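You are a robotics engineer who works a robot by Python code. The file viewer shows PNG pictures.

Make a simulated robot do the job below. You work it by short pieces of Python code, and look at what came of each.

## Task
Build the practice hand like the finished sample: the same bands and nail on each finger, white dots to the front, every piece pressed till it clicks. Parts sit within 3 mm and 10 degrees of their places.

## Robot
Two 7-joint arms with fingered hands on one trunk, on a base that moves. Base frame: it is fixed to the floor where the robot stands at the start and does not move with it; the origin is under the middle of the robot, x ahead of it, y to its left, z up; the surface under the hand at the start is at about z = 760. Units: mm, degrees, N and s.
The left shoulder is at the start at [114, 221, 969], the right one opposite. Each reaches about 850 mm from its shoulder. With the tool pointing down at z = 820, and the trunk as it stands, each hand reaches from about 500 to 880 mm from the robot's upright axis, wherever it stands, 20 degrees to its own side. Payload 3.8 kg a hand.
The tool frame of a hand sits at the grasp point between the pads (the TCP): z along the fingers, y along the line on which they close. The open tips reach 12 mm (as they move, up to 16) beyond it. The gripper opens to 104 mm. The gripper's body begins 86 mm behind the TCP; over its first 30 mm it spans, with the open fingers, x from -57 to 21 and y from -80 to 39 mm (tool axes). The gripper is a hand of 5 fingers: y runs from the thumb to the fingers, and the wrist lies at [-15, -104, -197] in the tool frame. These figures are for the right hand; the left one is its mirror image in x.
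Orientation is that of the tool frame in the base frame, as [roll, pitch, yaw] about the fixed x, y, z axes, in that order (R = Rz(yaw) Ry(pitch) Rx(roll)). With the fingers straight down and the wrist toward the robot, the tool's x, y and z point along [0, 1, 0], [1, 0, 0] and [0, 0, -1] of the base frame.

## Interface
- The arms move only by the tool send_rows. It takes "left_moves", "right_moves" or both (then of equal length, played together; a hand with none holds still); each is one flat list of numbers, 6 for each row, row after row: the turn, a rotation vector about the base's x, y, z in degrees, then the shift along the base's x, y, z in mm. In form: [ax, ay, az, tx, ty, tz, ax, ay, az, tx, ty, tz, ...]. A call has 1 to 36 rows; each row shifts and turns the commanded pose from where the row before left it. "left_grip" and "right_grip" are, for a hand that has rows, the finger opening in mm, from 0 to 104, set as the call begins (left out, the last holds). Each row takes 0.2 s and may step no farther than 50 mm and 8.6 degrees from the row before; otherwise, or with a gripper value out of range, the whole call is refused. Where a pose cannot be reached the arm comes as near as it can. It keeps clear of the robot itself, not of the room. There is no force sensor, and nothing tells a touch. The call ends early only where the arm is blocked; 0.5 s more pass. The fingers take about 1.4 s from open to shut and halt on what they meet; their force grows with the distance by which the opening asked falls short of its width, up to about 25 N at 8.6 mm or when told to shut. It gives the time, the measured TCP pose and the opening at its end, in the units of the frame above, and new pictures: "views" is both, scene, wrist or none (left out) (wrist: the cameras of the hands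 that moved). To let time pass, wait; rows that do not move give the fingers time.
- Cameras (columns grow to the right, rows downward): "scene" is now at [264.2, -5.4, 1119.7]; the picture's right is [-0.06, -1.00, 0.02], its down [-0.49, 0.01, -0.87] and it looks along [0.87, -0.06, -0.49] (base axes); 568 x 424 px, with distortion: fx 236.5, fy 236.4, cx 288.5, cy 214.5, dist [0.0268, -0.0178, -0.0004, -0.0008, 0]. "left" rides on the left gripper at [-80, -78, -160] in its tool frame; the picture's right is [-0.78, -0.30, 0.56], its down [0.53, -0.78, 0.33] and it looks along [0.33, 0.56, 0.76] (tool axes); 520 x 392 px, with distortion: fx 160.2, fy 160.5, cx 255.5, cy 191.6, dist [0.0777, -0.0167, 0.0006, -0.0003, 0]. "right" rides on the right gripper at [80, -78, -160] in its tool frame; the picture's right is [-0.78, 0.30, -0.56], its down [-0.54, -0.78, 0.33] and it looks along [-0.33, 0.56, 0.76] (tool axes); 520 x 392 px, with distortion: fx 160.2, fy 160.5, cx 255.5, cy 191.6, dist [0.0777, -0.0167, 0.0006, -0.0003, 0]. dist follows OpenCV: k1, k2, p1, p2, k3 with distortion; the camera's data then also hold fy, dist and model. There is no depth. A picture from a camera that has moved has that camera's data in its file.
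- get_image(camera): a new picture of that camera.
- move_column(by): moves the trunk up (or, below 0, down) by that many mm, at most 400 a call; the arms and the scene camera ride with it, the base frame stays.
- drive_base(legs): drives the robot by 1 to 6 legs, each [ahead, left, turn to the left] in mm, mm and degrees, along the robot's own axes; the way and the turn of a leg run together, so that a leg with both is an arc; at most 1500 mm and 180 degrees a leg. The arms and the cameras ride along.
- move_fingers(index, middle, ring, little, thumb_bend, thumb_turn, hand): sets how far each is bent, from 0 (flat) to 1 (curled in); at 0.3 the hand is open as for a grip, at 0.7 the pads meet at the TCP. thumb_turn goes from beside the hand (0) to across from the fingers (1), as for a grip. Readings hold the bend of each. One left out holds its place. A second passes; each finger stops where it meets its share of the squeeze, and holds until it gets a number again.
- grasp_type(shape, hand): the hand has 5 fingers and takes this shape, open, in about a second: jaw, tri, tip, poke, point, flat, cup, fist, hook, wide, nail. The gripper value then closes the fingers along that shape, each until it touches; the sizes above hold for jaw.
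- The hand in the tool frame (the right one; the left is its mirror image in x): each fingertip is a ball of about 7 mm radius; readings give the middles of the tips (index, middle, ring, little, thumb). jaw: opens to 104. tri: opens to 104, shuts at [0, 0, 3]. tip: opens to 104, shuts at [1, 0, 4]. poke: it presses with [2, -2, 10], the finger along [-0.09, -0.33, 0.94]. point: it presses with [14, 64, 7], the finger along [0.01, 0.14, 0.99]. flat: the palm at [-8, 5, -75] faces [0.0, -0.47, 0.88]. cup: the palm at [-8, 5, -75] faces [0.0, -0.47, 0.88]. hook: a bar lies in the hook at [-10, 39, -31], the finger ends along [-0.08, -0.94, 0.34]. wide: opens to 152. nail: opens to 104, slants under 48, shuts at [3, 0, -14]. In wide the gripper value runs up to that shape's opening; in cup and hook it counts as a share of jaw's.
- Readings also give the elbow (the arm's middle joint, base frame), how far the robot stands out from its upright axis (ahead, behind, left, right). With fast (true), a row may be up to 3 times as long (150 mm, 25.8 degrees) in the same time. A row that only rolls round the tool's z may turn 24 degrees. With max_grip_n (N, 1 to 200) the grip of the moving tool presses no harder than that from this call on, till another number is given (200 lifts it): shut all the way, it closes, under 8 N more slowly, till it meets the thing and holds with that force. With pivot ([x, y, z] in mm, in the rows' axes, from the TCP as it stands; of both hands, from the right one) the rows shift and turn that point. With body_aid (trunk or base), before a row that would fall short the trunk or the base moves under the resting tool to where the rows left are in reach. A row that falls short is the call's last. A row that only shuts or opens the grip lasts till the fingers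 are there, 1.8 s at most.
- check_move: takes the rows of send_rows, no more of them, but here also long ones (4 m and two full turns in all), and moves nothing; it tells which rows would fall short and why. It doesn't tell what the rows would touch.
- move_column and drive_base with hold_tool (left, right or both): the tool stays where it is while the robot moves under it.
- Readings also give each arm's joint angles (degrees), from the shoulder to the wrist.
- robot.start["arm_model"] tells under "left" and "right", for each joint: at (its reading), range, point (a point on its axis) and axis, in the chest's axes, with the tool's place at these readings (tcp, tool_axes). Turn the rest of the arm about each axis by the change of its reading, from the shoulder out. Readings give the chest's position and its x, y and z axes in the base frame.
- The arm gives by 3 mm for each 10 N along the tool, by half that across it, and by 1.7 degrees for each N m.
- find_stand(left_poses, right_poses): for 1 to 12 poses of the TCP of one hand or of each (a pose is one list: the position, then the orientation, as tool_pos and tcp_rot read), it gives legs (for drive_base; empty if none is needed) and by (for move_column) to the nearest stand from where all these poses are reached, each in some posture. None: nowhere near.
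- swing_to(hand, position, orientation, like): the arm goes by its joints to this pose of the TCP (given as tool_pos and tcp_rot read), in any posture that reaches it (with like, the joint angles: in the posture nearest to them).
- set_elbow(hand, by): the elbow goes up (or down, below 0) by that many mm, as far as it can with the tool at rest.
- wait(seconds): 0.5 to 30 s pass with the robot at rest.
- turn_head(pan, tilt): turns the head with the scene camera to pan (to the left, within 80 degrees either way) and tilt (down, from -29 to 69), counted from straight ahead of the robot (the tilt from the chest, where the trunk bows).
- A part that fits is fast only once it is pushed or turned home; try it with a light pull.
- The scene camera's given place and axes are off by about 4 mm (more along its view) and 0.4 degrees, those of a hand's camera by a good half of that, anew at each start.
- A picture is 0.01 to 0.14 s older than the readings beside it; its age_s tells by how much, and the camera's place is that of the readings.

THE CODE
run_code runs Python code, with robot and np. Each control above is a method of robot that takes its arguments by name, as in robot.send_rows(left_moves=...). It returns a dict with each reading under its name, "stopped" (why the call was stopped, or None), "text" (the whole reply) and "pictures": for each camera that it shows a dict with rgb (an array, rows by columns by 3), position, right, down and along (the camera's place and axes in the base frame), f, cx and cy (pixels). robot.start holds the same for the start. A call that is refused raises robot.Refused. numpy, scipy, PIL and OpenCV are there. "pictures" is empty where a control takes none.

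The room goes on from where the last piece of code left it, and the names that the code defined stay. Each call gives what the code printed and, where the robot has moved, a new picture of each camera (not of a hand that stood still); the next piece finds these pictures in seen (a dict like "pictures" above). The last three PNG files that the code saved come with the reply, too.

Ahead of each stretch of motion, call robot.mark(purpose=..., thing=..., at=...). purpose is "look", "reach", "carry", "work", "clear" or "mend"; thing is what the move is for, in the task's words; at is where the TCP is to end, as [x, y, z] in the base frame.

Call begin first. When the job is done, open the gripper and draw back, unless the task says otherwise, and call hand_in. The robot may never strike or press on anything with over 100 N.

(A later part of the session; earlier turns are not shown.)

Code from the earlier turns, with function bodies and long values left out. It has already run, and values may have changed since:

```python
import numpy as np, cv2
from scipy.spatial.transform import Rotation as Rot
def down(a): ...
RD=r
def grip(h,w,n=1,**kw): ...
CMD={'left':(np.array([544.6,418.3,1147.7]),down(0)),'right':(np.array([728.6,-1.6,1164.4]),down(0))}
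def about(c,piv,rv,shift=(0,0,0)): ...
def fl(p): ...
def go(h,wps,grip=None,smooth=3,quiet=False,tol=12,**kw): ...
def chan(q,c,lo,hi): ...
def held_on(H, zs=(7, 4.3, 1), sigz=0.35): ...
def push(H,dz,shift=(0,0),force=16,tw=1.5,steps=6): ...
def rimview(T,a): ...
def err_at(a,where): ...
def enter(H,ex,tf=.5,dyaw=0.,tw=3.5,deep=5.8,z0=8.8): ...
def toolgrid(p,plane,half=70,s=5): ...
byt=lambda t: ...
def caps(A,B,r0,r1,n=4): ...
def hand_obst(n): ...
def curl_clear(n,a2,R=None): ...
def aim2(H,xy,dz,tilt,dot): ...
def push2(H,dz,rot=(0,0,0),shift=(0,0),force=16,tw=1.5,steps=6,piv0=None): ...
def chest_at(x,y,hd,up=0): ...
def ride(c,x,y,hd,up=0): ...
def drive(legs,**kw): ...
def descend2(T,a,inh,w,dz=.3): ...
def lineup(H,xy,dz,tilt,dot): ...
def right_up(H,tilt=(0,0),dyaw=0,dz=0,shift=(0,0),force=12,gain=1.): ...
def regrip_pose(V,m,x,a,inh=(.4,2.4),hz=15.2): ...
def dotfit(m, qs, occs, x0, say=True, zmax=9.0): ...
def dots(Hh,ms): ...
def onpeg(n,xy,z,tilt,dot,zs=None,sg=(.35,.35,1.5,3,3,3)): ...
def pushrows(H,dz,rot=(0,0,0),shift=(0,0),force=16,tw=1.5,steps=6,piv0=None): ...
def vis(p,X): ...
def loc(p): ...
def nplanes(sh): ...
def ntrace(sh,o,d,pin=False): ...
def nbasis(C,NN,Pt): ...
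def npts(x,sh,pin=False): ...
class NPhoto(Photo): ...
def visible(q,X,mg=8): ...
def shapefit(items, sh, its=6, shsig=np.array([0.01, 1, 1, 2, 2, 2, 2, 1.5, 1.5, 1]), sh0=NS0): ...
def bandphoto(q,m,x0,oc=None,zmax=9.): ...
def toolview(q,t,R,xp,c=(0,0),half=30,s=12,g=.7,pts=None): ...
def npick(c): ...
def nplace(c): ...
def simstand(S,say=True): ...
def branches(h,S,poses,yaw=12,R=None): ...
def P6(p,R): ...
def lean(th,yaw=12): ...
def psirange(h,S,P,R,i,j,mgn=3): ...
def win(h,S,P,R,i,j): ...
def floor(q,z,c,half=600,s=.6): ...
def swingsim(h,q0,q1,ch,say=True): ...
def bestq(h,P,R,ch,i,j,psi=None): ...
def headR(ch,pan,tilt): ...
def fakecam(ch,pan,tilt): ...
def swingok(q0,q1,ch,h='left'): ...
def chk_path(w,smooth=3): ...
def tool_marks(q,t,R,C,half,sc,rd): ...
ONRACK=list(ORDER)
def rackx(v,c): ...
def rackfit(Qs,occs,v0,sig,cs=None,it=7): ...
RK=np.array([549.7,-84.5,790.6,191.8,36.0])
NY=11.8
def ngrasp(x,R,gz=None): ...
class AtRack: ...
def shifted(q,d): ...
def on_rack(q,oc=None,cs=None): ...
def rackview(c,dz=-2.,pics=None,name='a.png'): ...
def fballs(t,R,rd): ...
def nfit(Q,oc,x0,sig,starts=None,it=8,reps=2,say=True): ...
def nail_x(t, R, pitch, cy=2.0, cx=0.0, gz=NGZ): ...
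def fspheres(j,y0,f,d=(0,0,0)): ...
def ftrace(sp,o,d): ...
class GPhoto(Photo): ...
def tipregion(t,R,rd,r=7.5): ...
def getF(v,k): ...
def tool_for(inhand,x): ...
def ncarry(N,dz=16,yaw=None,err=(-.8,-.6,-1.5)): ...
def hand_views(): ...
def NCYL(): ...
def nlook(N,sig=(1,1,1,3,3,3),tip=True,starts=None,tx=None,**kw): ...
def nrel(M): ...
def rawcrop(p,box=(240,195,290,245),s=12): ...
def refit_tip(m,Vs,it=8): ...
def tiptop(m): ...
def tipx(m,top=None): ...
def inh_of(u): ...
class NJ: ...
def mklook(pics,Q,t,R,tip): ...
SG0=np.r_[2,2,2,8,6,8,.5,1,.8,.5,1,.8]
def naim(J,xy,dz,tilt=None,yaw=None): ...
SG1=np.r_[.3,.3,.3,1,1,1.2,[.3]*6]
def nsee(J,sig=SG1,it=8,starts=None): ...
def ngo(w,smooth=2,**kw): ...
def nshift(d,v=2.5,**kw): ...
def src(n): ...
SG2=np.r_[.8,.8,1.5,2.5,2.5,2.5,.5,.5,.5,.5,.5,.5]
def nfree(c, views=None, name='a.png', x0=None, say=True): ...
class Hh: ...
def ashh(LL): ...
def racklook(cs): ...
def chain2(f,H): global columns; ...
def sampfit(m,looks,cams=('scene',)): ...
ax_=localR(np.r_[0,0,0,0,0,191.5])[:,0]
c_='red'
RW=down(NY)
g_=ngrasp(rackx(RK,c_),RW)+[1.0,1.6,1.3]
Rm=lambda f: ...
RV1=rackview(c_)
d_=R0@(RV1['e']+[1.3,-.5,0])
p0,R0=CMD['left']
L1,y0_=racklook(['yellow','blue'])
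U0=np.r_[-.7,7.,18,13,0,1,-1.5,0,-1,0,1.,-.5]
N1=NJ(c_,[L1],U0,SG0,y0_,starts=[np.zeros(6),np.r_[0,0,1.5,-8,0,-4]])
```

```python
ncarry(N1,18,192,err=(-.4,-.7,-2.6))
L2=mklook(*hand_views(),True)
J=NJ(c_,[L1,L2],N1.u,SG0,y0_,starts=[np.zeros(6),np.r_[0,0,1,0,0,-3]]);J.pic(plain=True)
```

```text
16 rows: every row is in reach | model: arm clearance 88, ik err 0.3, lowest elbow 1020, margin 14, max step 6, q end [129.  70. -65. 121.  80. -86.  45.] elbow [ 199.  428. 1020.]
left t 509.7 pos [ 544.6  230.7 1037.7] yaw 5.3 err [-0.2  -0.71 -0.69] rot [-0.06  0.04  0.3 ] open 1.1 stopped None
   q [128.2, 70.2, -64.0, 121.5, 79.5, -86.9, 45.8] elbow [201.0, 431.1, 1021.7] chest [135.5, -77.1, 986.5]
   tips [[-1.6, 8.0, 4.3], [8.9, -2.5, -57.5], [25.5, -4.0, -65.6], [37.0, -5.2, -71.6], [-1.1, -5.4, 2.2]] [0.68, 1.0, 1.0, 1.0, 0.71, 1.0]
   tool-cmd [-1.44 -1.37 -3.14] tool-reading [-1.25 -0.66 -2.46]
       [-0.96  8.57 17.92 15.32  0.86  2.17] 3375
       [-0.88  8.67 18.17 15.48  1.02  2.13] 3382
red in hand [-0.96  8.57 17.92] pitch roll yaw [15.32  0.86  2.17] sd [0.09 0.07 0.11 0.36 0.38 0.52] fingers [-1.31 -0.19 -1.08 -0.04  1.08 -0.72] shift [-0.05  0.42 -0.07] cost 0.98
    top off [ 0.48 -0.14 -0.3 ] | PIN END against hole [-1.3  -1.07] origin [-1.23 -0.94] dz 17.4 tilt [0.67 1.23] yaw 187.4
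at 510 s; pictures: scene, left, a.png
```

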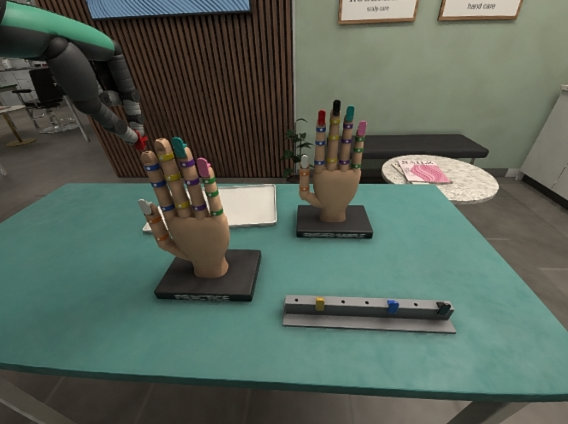

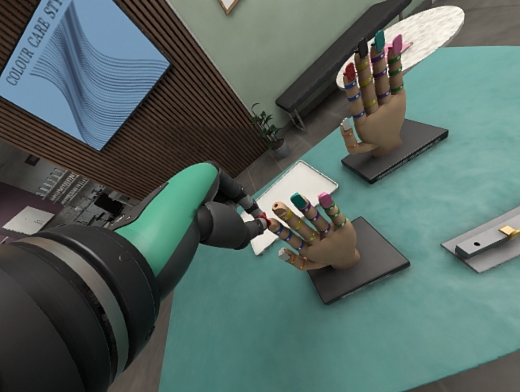

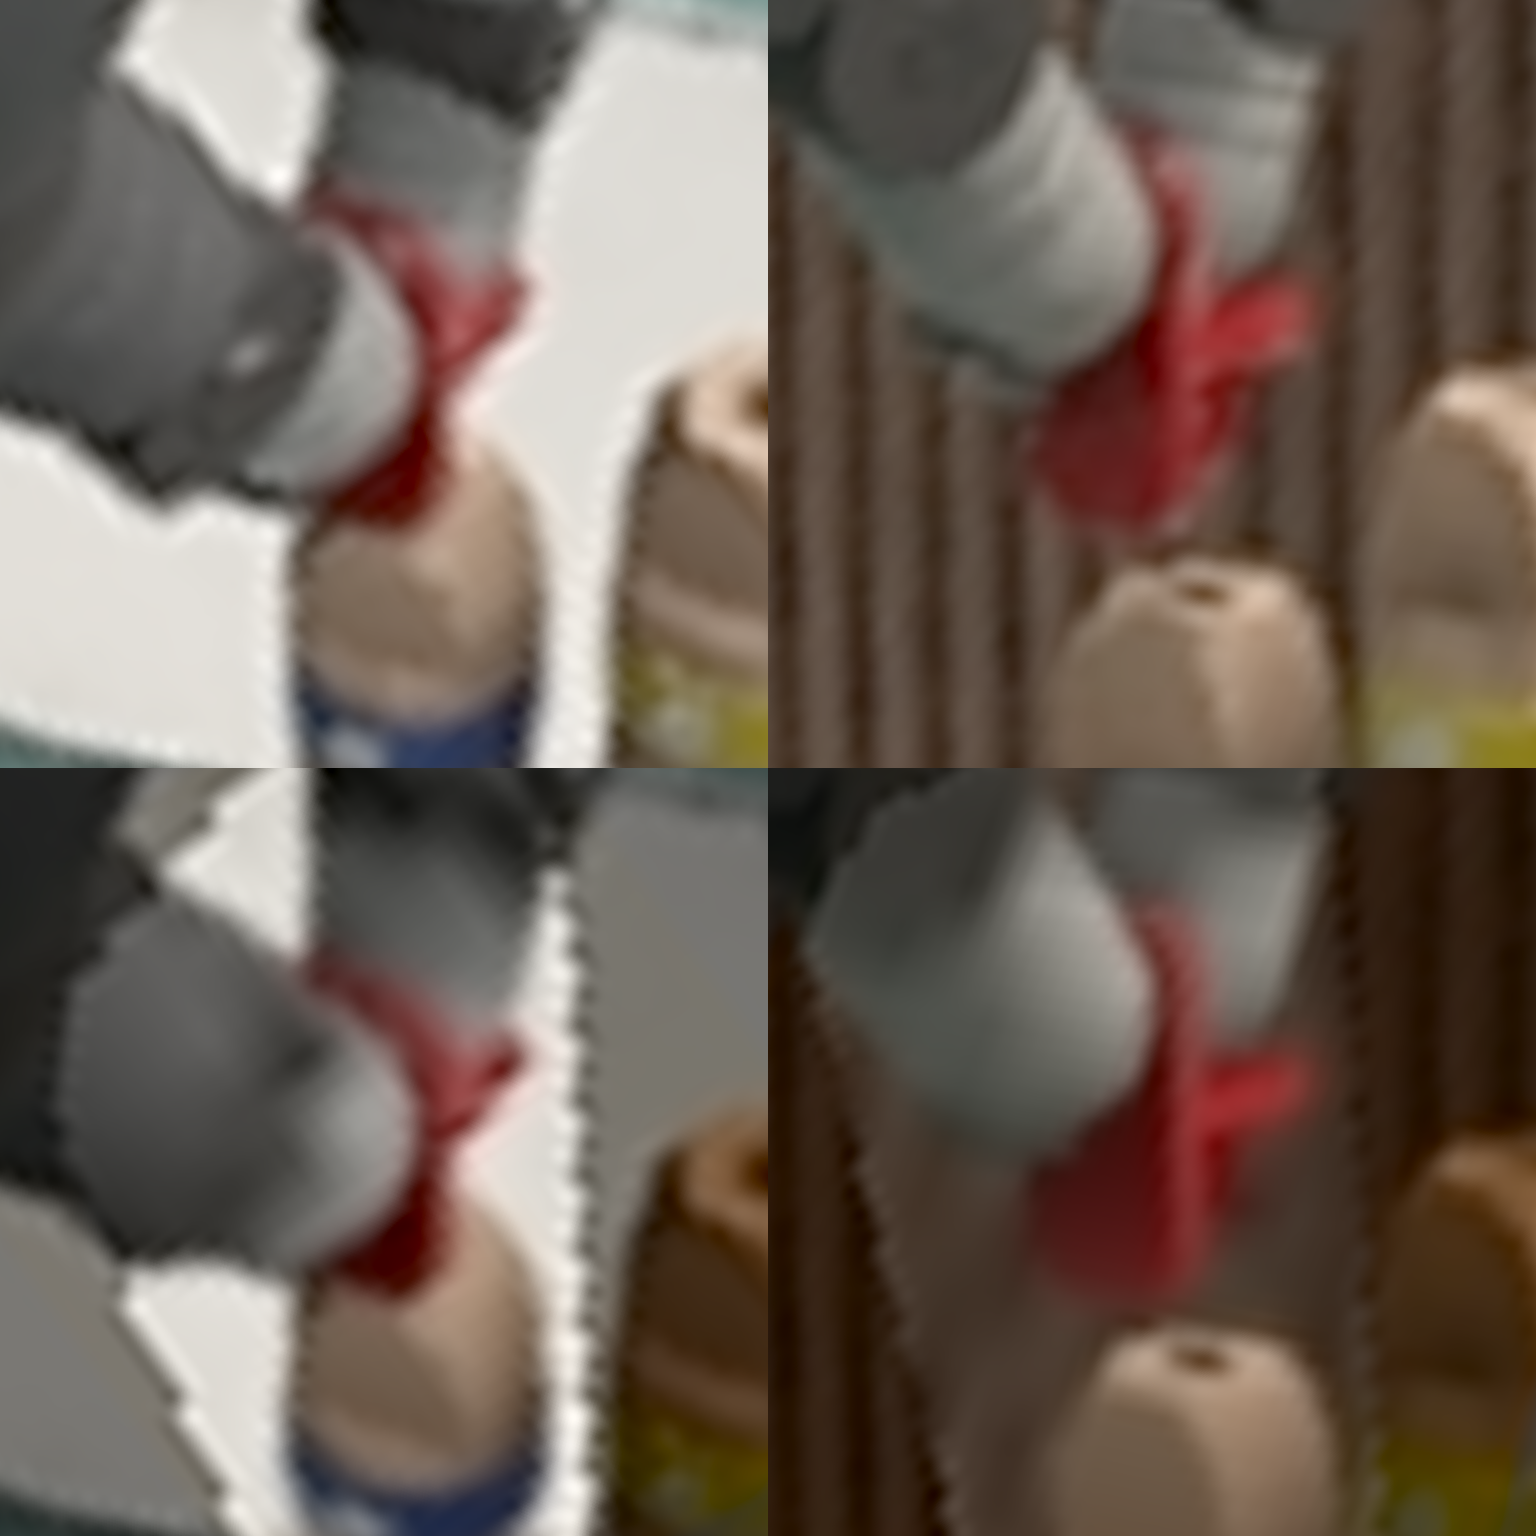

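```python
Jb=NJ(c_,[L2],J.u,np.r_[np.array(SG1[:6])*3,SG1[6:]],y0_)
ngo([(*naim(Jb,(-.2,0.2),13.5,(0,.2),191.5),3,2.5),(*naim(Jb,(0.2,0.2),8.5,(0,.2),191.5),3,2.5)])
J2=nsee(Jb,sig=np.r_[np.array(SG1[:6])*1.5,SG1[6:]]);J2.pic(plain=True)
```

```text
red in hand [-1.11  8.87 18.56] pitch roll yaw [15.93  2.41 -0.91] sd [0.09 0.12 0.14 0.5  0.52 0.69] fingers [-1.07 -0.05 -0.58  0.14  1.19 -0.35] shift [-0.11  0.35  0.34] cost 0.99
    top off [ 0.71  0.06 -0.73] | PIN END against hole [-1.12 -1.55] origin [-1.   -1.25] dz 17.3 tilt [1.13 2.83] yaw 184.3
6 rows: every row is in reach | model: arm clearance 187, ik err 0.2, lowest elbow 1020, margin 20, max step 2, q end [129.  68. -66. 124.  72. -92.  53.] elbow [ 211.  425. 1024.]
left t 511.3 pos [ 545.5  229.5 1030.7] yaw 11.4 err [-0.4  -0.99  1.37] rot [0.06 0.29 0.04] open 1.3 stopped None
   q [128.7, 67.6, -65.7, 124.1, 72.6, -92.3, 53.0] elbow [211.8, 425.5, 1023.4] chest [135.4, -77.1, 986.5]
   tips [[-1.6, 8.0, 4.3], [8.9, -2.5, -57.5], [25.5, -4.0, -65.6], [37.0, -5.2, -71.6], [-0.7, -5.7, 0.8]] [0.68, 1.0, 1.0, 1.0, 0.71, 1.0]
   tool-cmd [-1.3  -1.52 -2.52] tool-reading [-0.9  -0.53 -3.89]
red in hand [-1.37  8.62 18.44] pitch roll yaw [15.57  0.72 -2.2 ] sd [0.11 0.12 0.16 0.44 0.52 0.65] fingers [-1.35  0.14 -0.64  0.11  1.64 -0.47] shift [0.24 0.45 1.03] cost 1.01
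    top off [ 1.01  0.62 -1.83] | PIN END against hole [-0.18 -0.66] origin [-0.17 -0.83] dz 10.2 tilt [ 0.07 -1.7 ] yaw 189.9
at 511 s; pictures: scene, left, a.png
```

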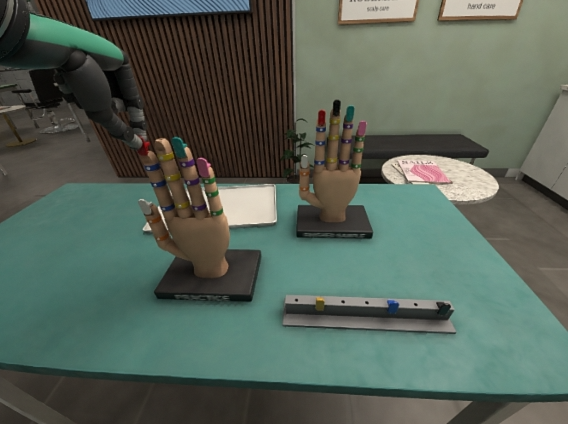

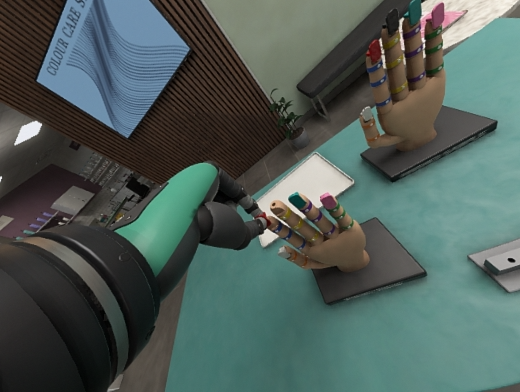

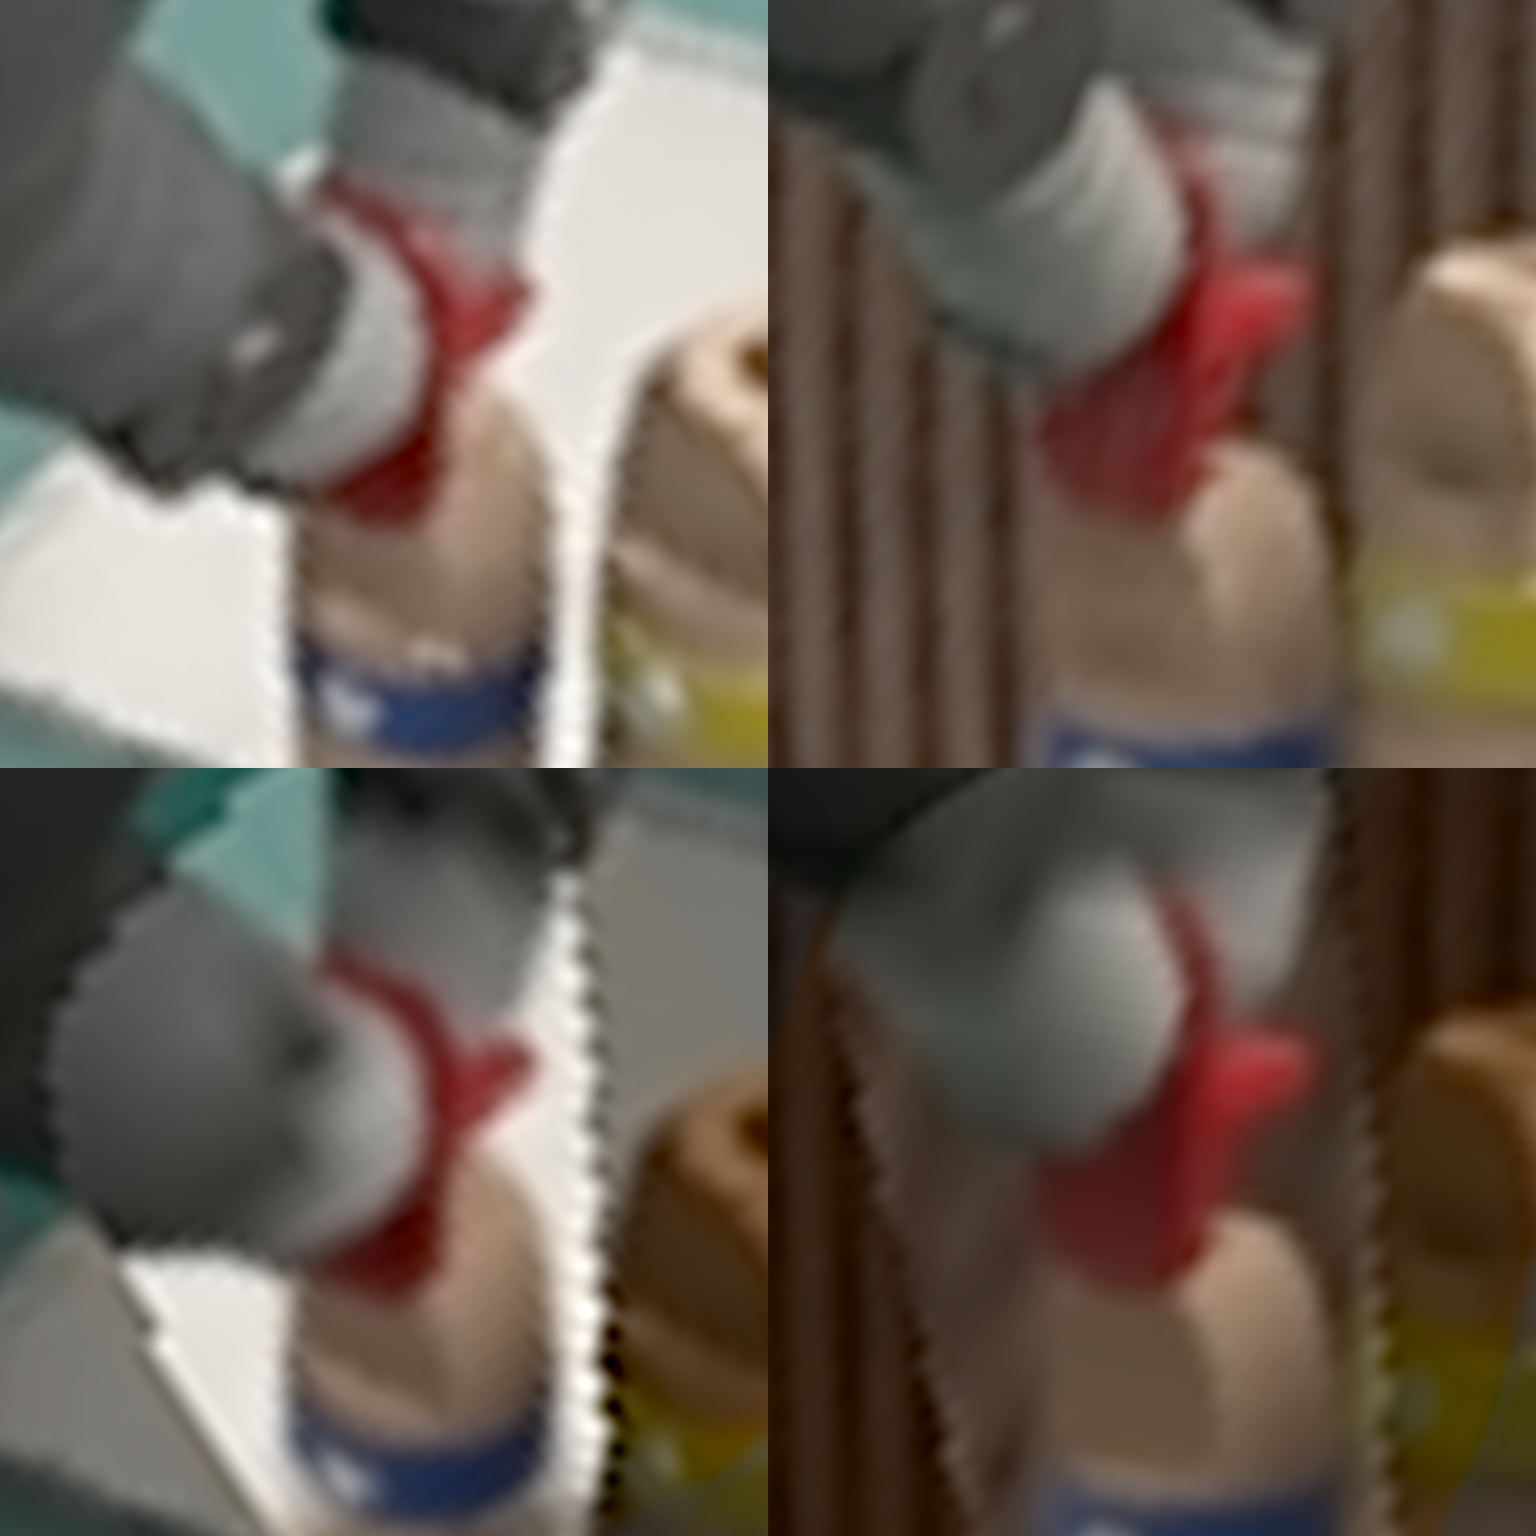

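```python
p0,R0=CMD['left'];c1=about((p0,R0),p0+J2.x[:3]-J2.t,1.0*ax_+[0,0,1.2],(0.1,.7,-3.2))
go('left',[(c1[0],c1[1],1.6)],smooth=1)
J3=nsee(J2,sig=np.r_[np.array(SG1[:6])*1.5,SG1[6:]]);J3.pic(plain=True)
```

```text
left t 512.2 pos [ 544.8  230.6 1024.9] yaw 12.8 err [-1.19 -0.58 -1.22] rot [ 0.1   0.08 -0.07] open 1.3 stopped None
   q [128.1, 68.2, -65.8, 124.7, 72.1, -92.0, 54.6] elbow [210.5, 427.4, 1023.3] chest [135.5, -77.2, 986.4]
   tips [[-1.6, 8.0, 4.3], [8.9, -2.5, -57.5], [25.5, -4.0, -65.6], [37.0, -5.2, -71.6], [-0.7, -5.7, 0.8]] [0.68, 1.0, 1.0, 1.0, 0.71, 1.0]
   tool-cmd [-1.02 -1.08 -3.82] tool-reading [ 0.17 -0.5  -2.6 ]
red in hand [-1.45  8.93 18.53] pitch roll yaw [16.16  0.8  -2.12] sd [0.09 0.13 0.15 0.62 0.66 0.62] fingers [-1.34  0.35 -0.47  0.35  1.78 -0.27] shift [-0.73 -0.65  1.27] cost 1.05
    top off [ 0.53  0.07 -1.13] | PIN END against hole [1.03 0.88] origin [1.07 0.84] dz 5.1 tilt [ 0.31 -0.47] yaw 191.1
at 512 s; pictures: scene, left, a.png
```

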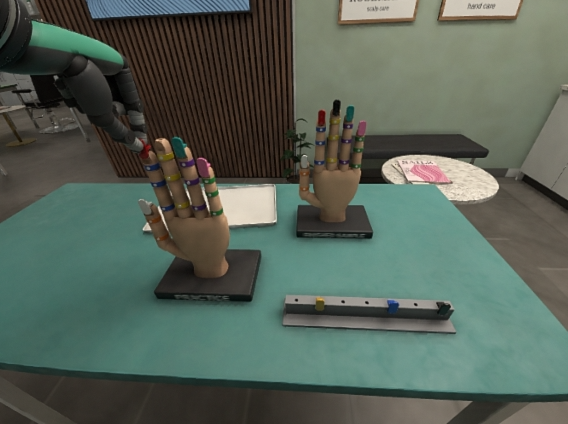

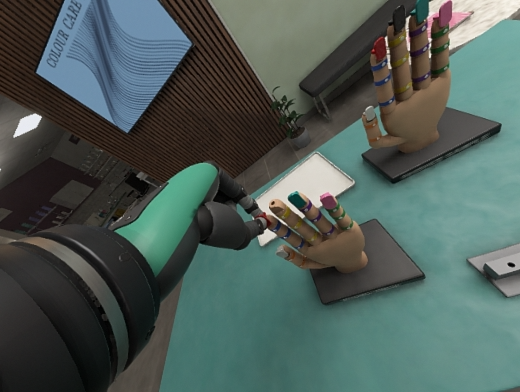

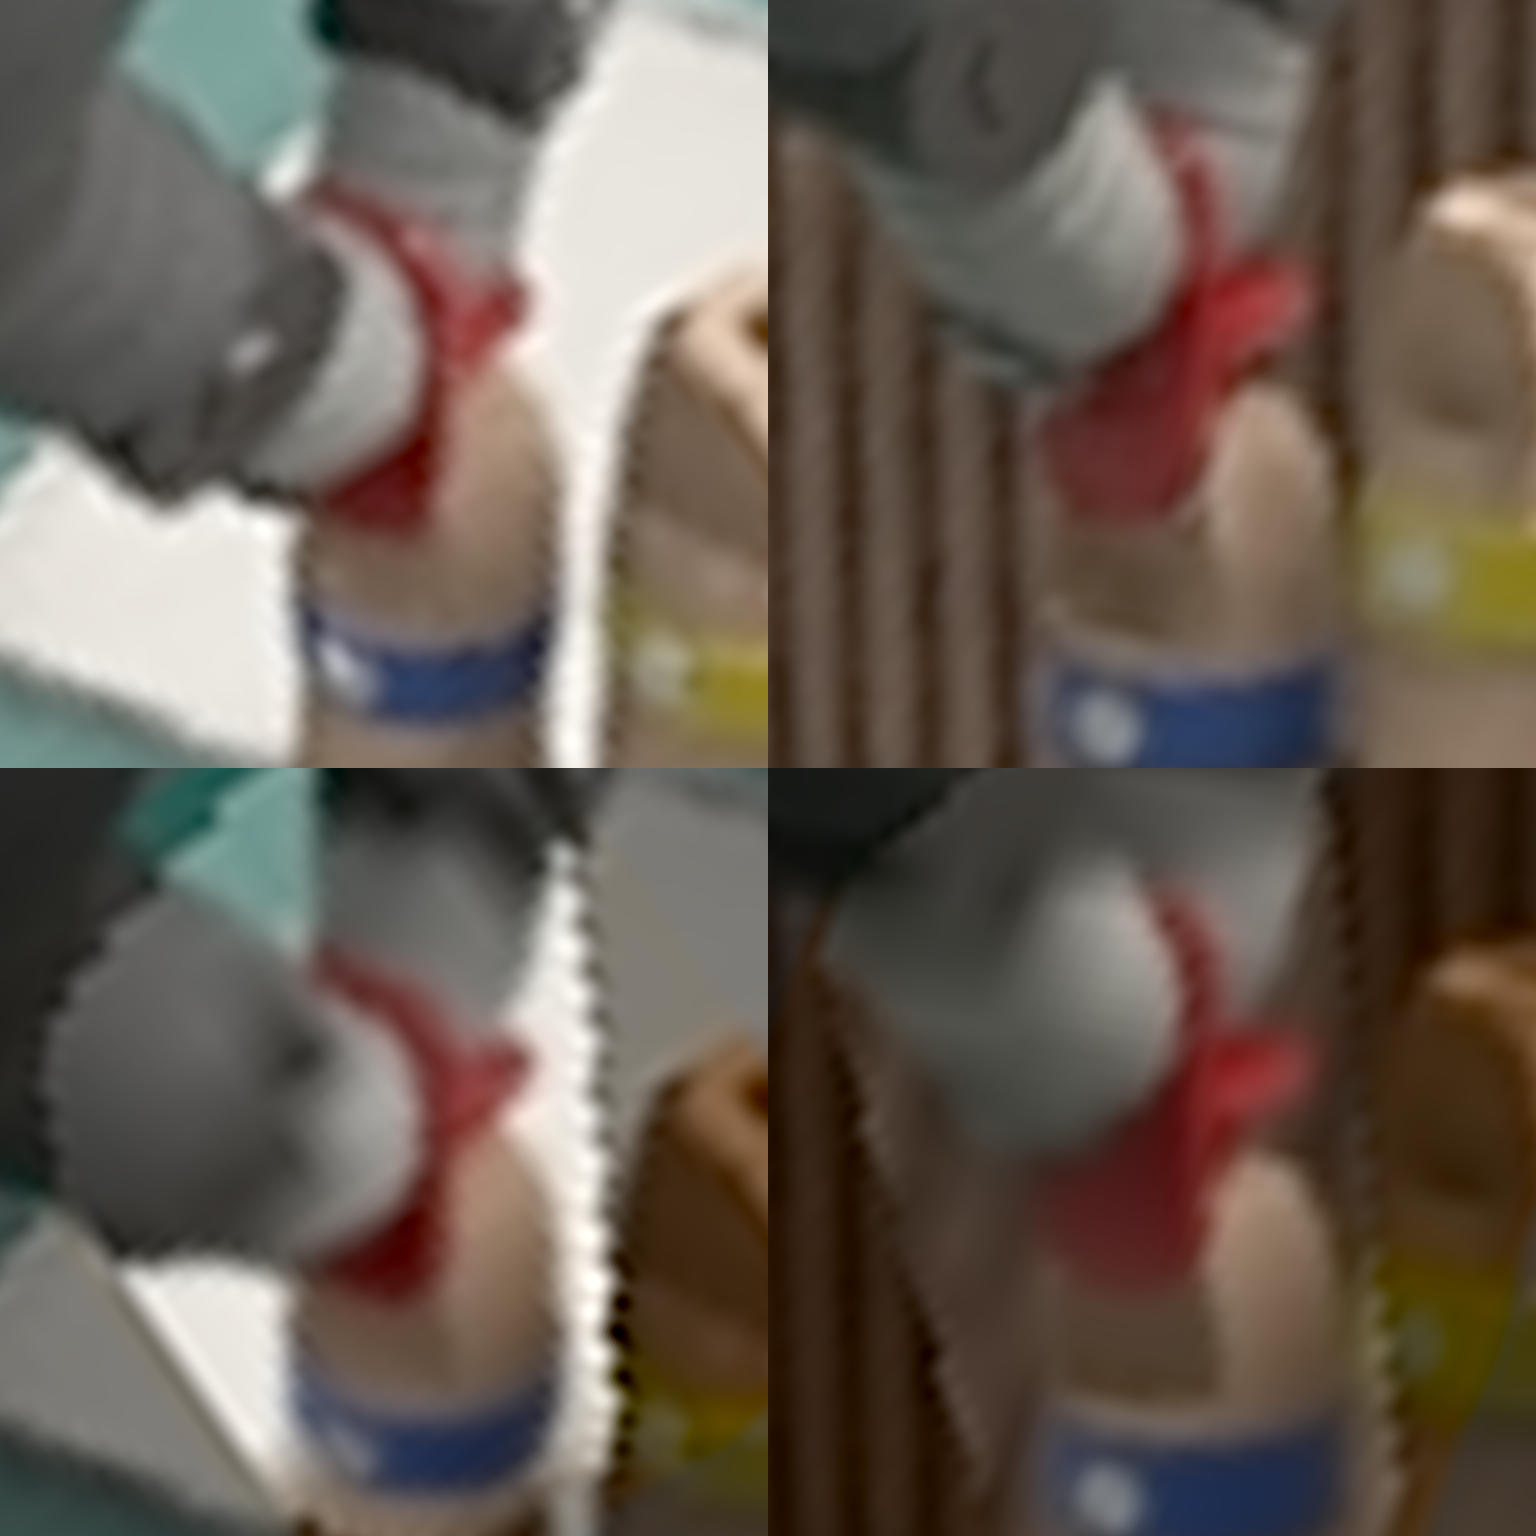

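```python
nshift([-0.2,-0.1,-3.2],v=1.6)
J4=nsee(J3,sig=np.r_[np.array(SG1[:6])*2,SG1[6:]]);J4.pic(plain=True)
```

```text
left t 513.2 pos [ 545.4  231.2 1021.9] yaw 12.7 err [-0.39  0.12 -1.02] rot [ 0.18  0.2  -0.17] open 1.3 stopped None
   q [127.8, 68.5, -65.9, 125.1, 71.9, -91.7, 54.8] elbow [210.1, 428.0, 1020.8] chest [135.4, -77.1, 986.4]
   tips [[-1.6, 8.0, 4.3], [8.9, -2.5, -57.5], [25.5, -4.0, -65.6], [37.0, -5.2, -71.6], [-0.7, -5.7, 0.8]] [0.68, 1.0, 1.0, 1.0, 0.71, 1.0]
   tool-cmd [-1.29 -1.25 -3.72] tool-reading [-0.9  -1.37 -2.71]
red in hand [-1.49  8.44 18.24] pitch roll yaw [16.6  -0.68 -0.93] sd [0.12 0.13 0.17 0.7  0.84 0.58] fingers [-1.4   0.33 -0.71  0.22  1.45 -0.55] shift [0.3  0.26 0.86] cost 1.06
    top off [ 0.39  0.1  -1.17] | PIN END against hole [0.11 0.56] origin [0.22 0.36] dz 2.2 tilt [ 1.04 -1.91] yaw 192.2
at 513 s; pictures: scene, left, a.png
```

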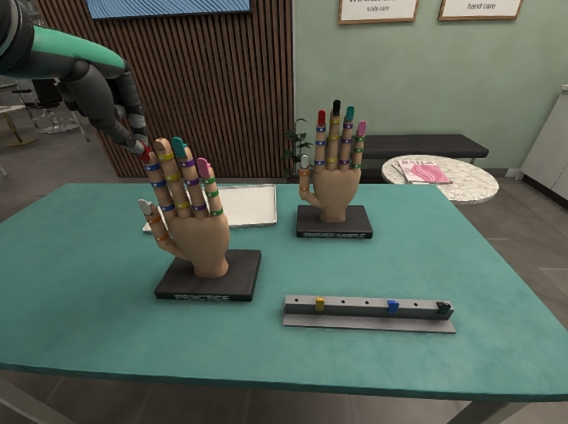

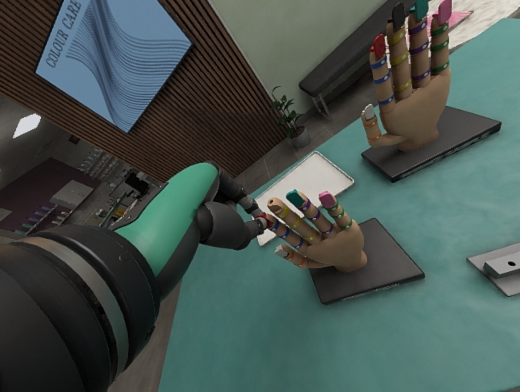

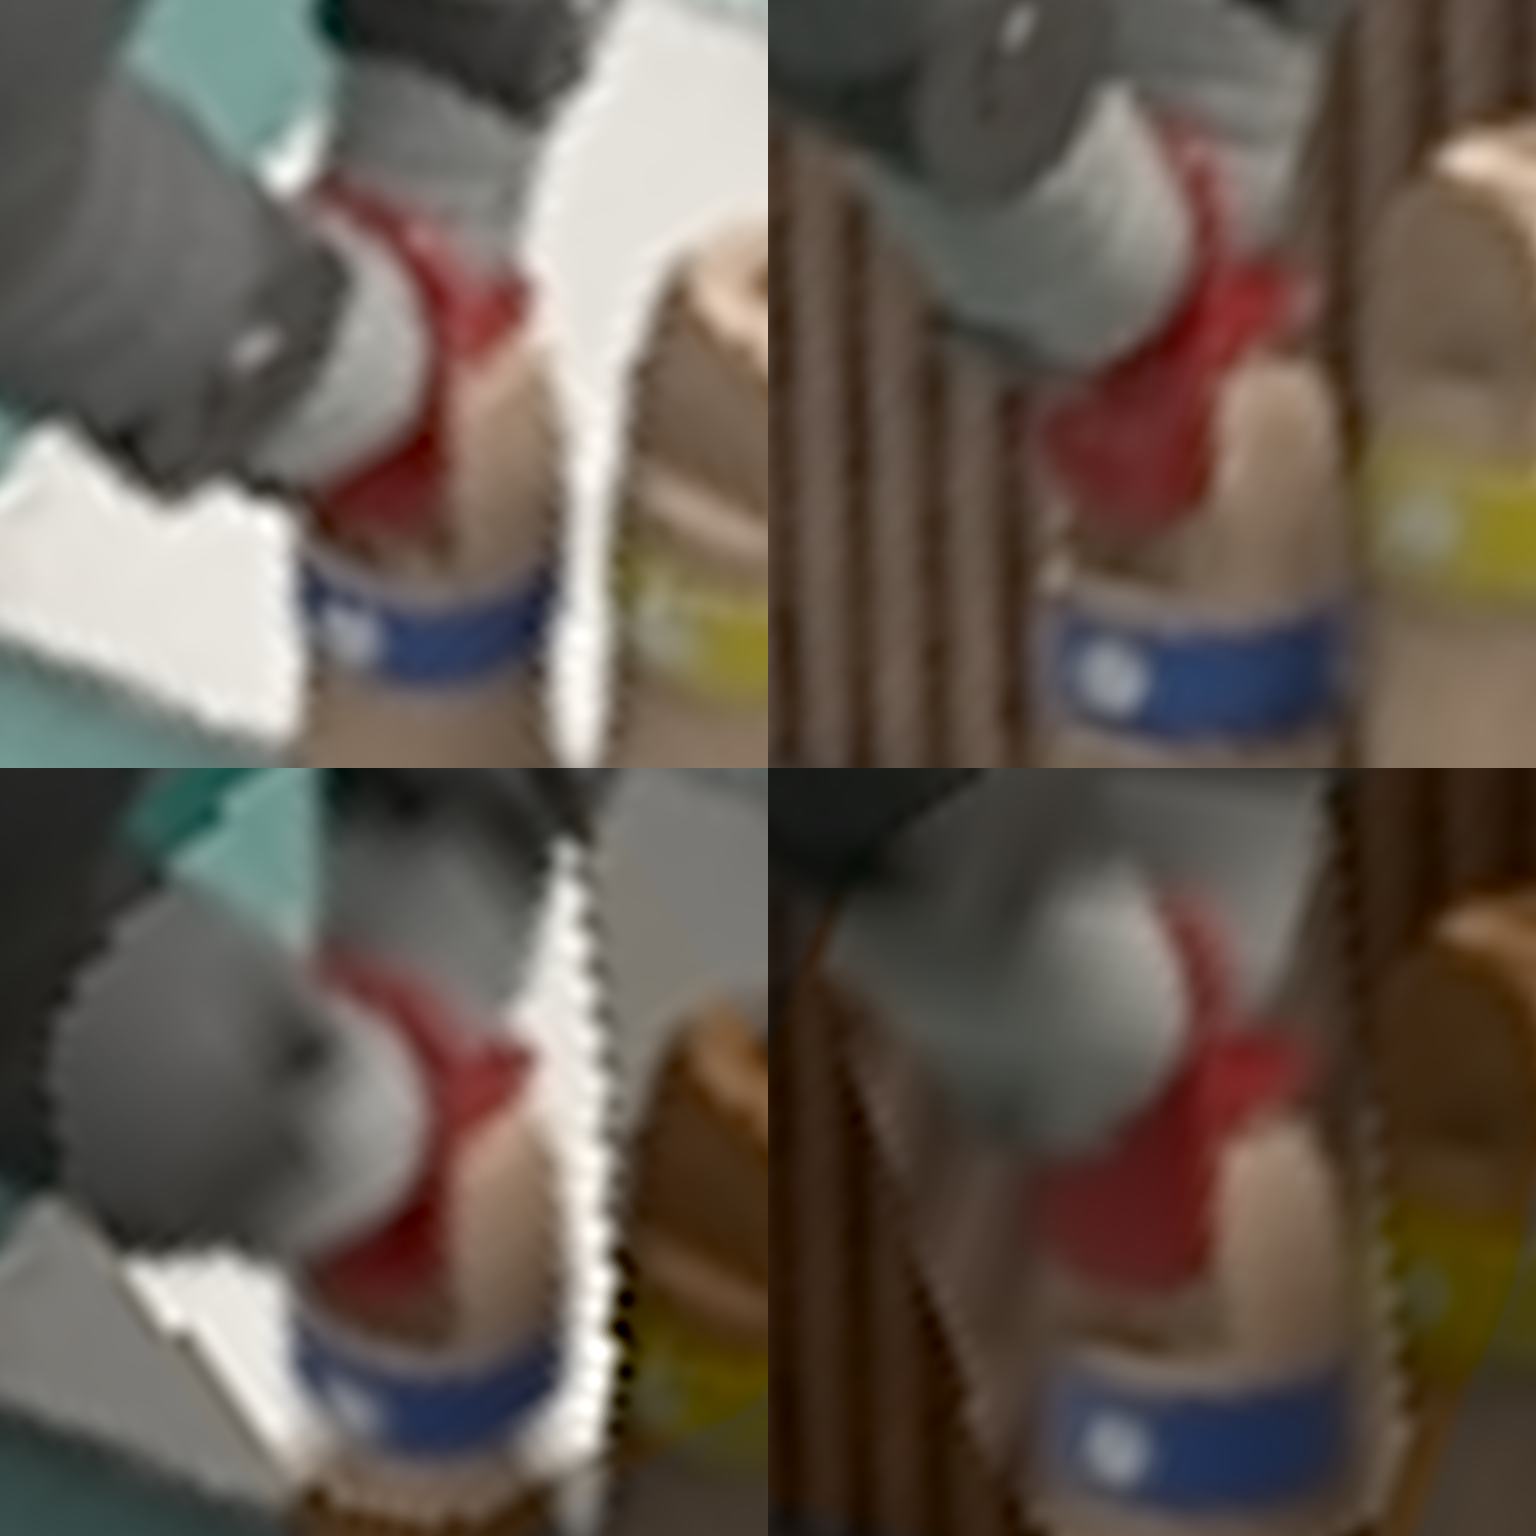

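```python
p0,R0=CMD['left'];robot.mark(purpose="work",thing="red nail",at=fl(p0+[0,0,-2]))
go('left',[(p0+[0,.1,-1.5],R0,1.5),(p0+[0.3,1.0,-7.0],R0,1.4)],smooth=1)
J5=nsee(J4,sig=SG2);J5.pic(plain=True)
hh=ashh(J5.looks[-1]);o_=chain2('b',hh)
```

```text
left t 514.4 pos [ 545.4  231.3 1020. ] yaw 12.9 err [-0.69 -0.78  4.08] rot [-0.04 -0.16 -0.07] open 1.7 stopped None
   q [127.2, 69.1, -65.8, 125.7, 71.5, -90.9, 54.9] elbow [206.6, 430.3, 1017.5] chest [135.4, -77.9, 987.1]
   tips [[-1.6, 8.0, 4.3], [8.9, -2.5, -57.5], [25.5, -4.0, -65.6], [37.0, -5.2, -71.6], [-2.4, -5.1, 1.4]] [0.68, 1.0, 1.0, 1.0, 0.72, 1.0]
   tool-cmd [-1.43 -1.78  1.82] tool-reading [-0.74 -1.   -2.26]
red in hand [-1.34  8.98 17.95] pitch roll yaw [15.86  0.66  1.  ] sd [0.12 0.14 0.19 0.81 0.86 0.7 ] fingers [-1.84  0.62 -0.96  0.25  1.66 -0.37] shift [0.87 1.17 0.05] cost 1.05
    top off [ 0.89  0.4  -1.02] | PIN END against hole [0.4  0.83] origin [0.36 0.76] dz 1.1 tilt [-0.34 -0.7 ] yaw 194.1
    b1 foot [ 0.14 -0.49  0.19] tilt [-1.44 -0.89] dot 186.4 top [-0.86 -1.11  0.17] cost 0.64
    b2 foot [ 0.36 -0.41  0.25] tilt [-1.47  1.36] dot 192.4 top [-0.28  0.18  0.23] cost 0.64
    b3 foot [ 0.68  0.16 -0.32] tilt [1.98 0.37] dot 190.7 top [ 1.51  0.32 -0.33] cost 1.15
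at 514 s; pictures: scene, a.png
```

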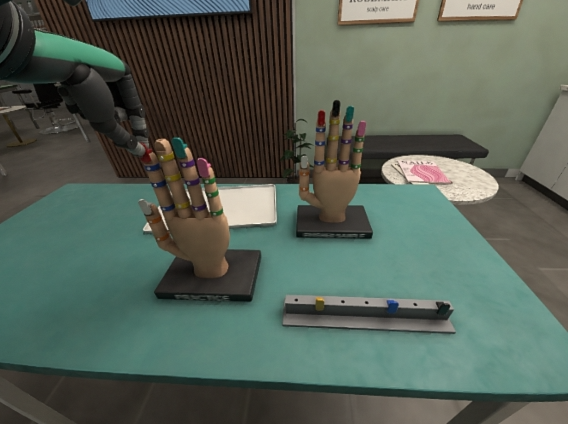

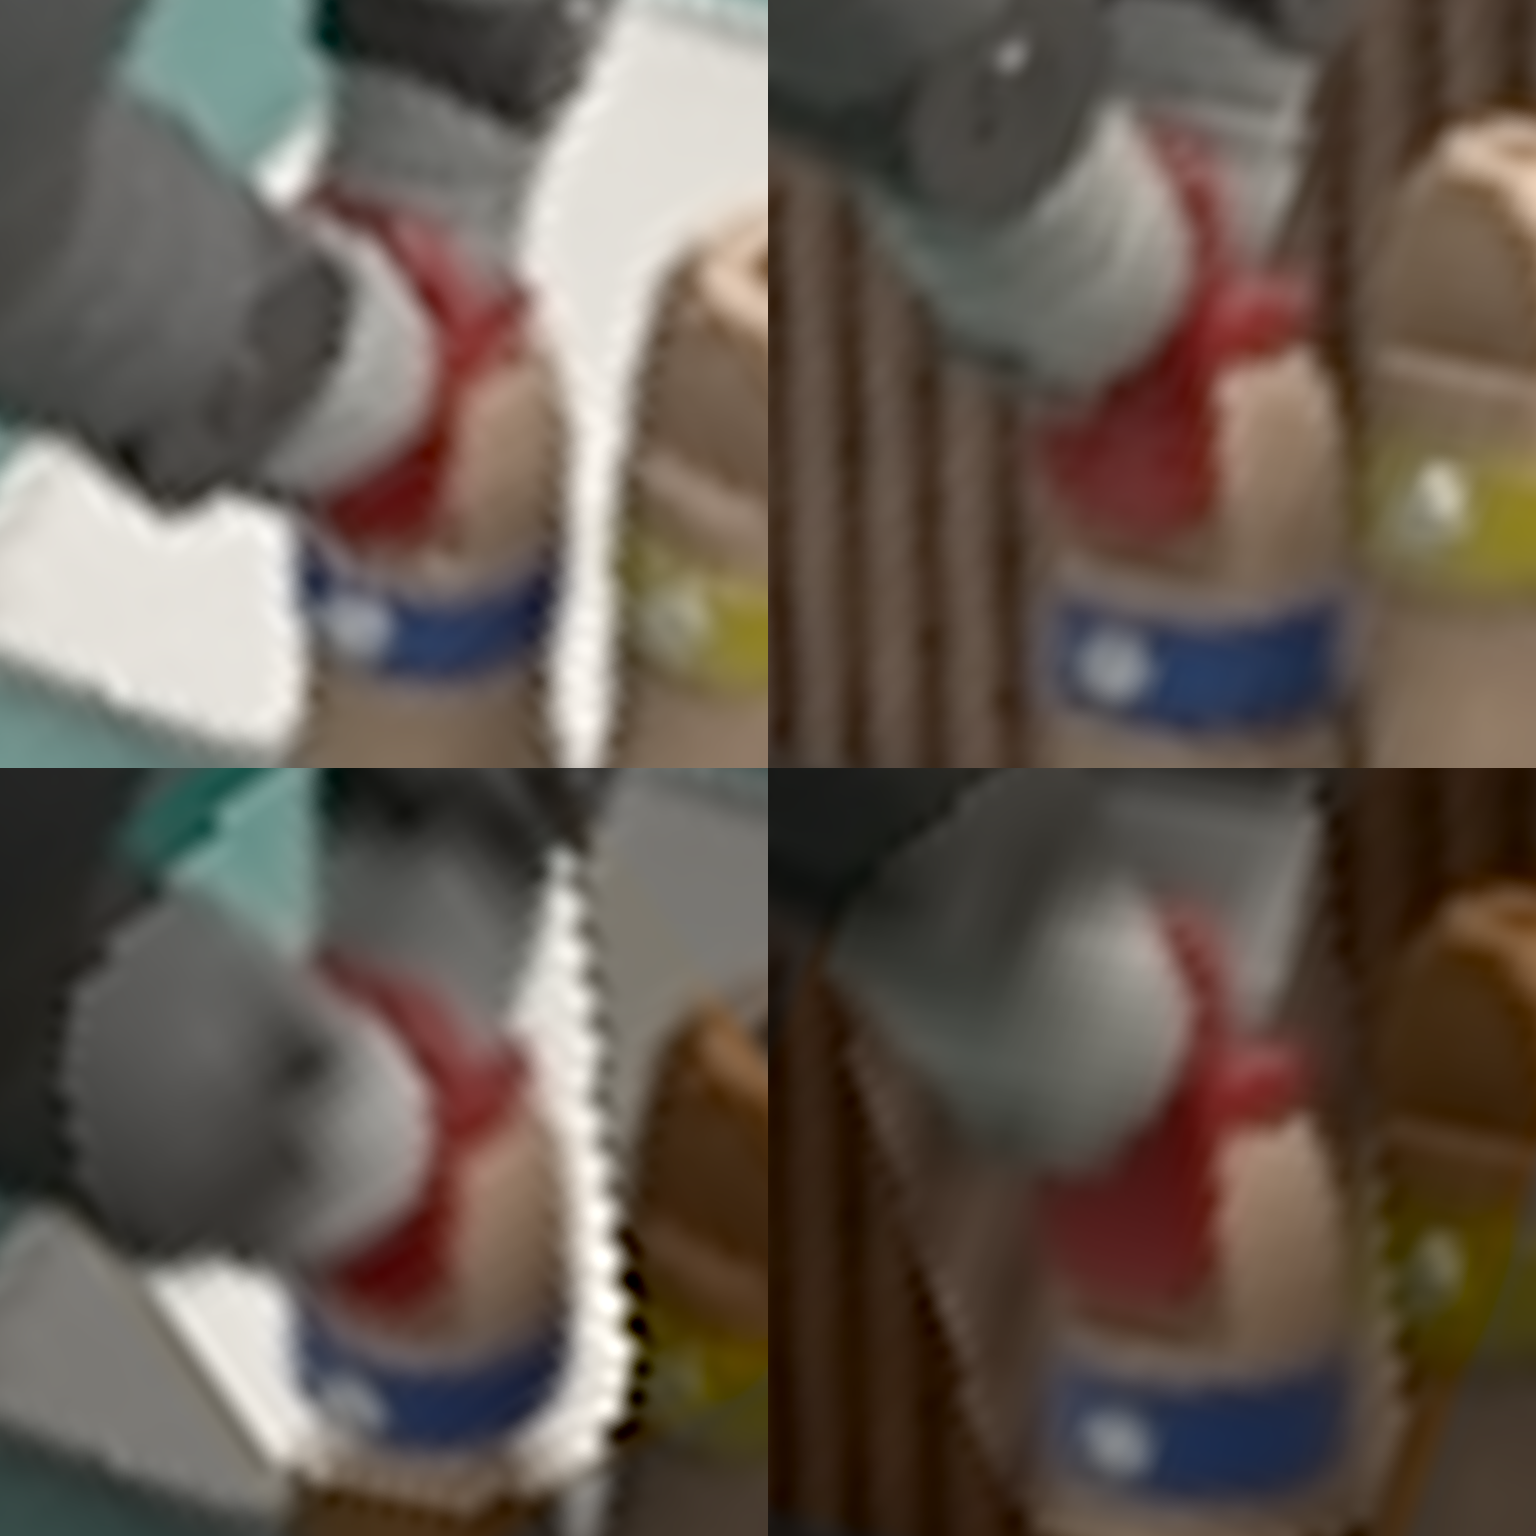

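```python
p0,R0=CMD['left']
go('left',[(p0+[0,.1,-1.4],R0,1.4),(p0+[0,.1,-1.45],R0,.05),(p0+[-.8,-1.1,7.6],R0,2.3)],smooth=1)
J6=nsee(J5,sig=SG2);J6.pic(plain=True)
```

```text
left t 515.9 pos [ 546.4  230.4 1021.7] yaw 12.7 err [ 1.11 -0.58 -1.82] rot [ 0.13  0.4  -0.16] open 1.8 stopped None
   q [127.5, 68.2, -65.5, 125.1, 71.9, -91.9, 54.8] elbow [210.6, 426.3, 1021.1] chest [136.2, -75.8, 985.4]
   tips [[-1.6, 8.0, 4.3], [8.9, -2.5, -57.5], [25.5, -4.0, -65.6], [37.0, -5.2, -71.6], [-2.4, -5.1, 1.4]] [0.68, 1.0, 1.0, 1.0, 0.69, 1.0]
   tool-cmd [-0.1  -1.38 -4.92] tool-reading [-1.21 -0.8  -3.11]
red in hand [-1.87  8.11 17.87] pitch roll yaw [15.03 -0.2   0.13] sd [0.13 0.15 0.22 0.81 0.78 0.85] fingers [-2.22  0.11 -1.13  0.29  1.97 -0.69] shift [-0.5  -0.51  0.72] cost 1.10
    top off [ 0.59 -0.52 -0.52] | PIN END against hole [0.35 0.46] origin [0.32 0.28] dz 1.1 tilt [-0.31 -1.73] yaw 193.3
at 516 s; pictures: scene, a.png
```

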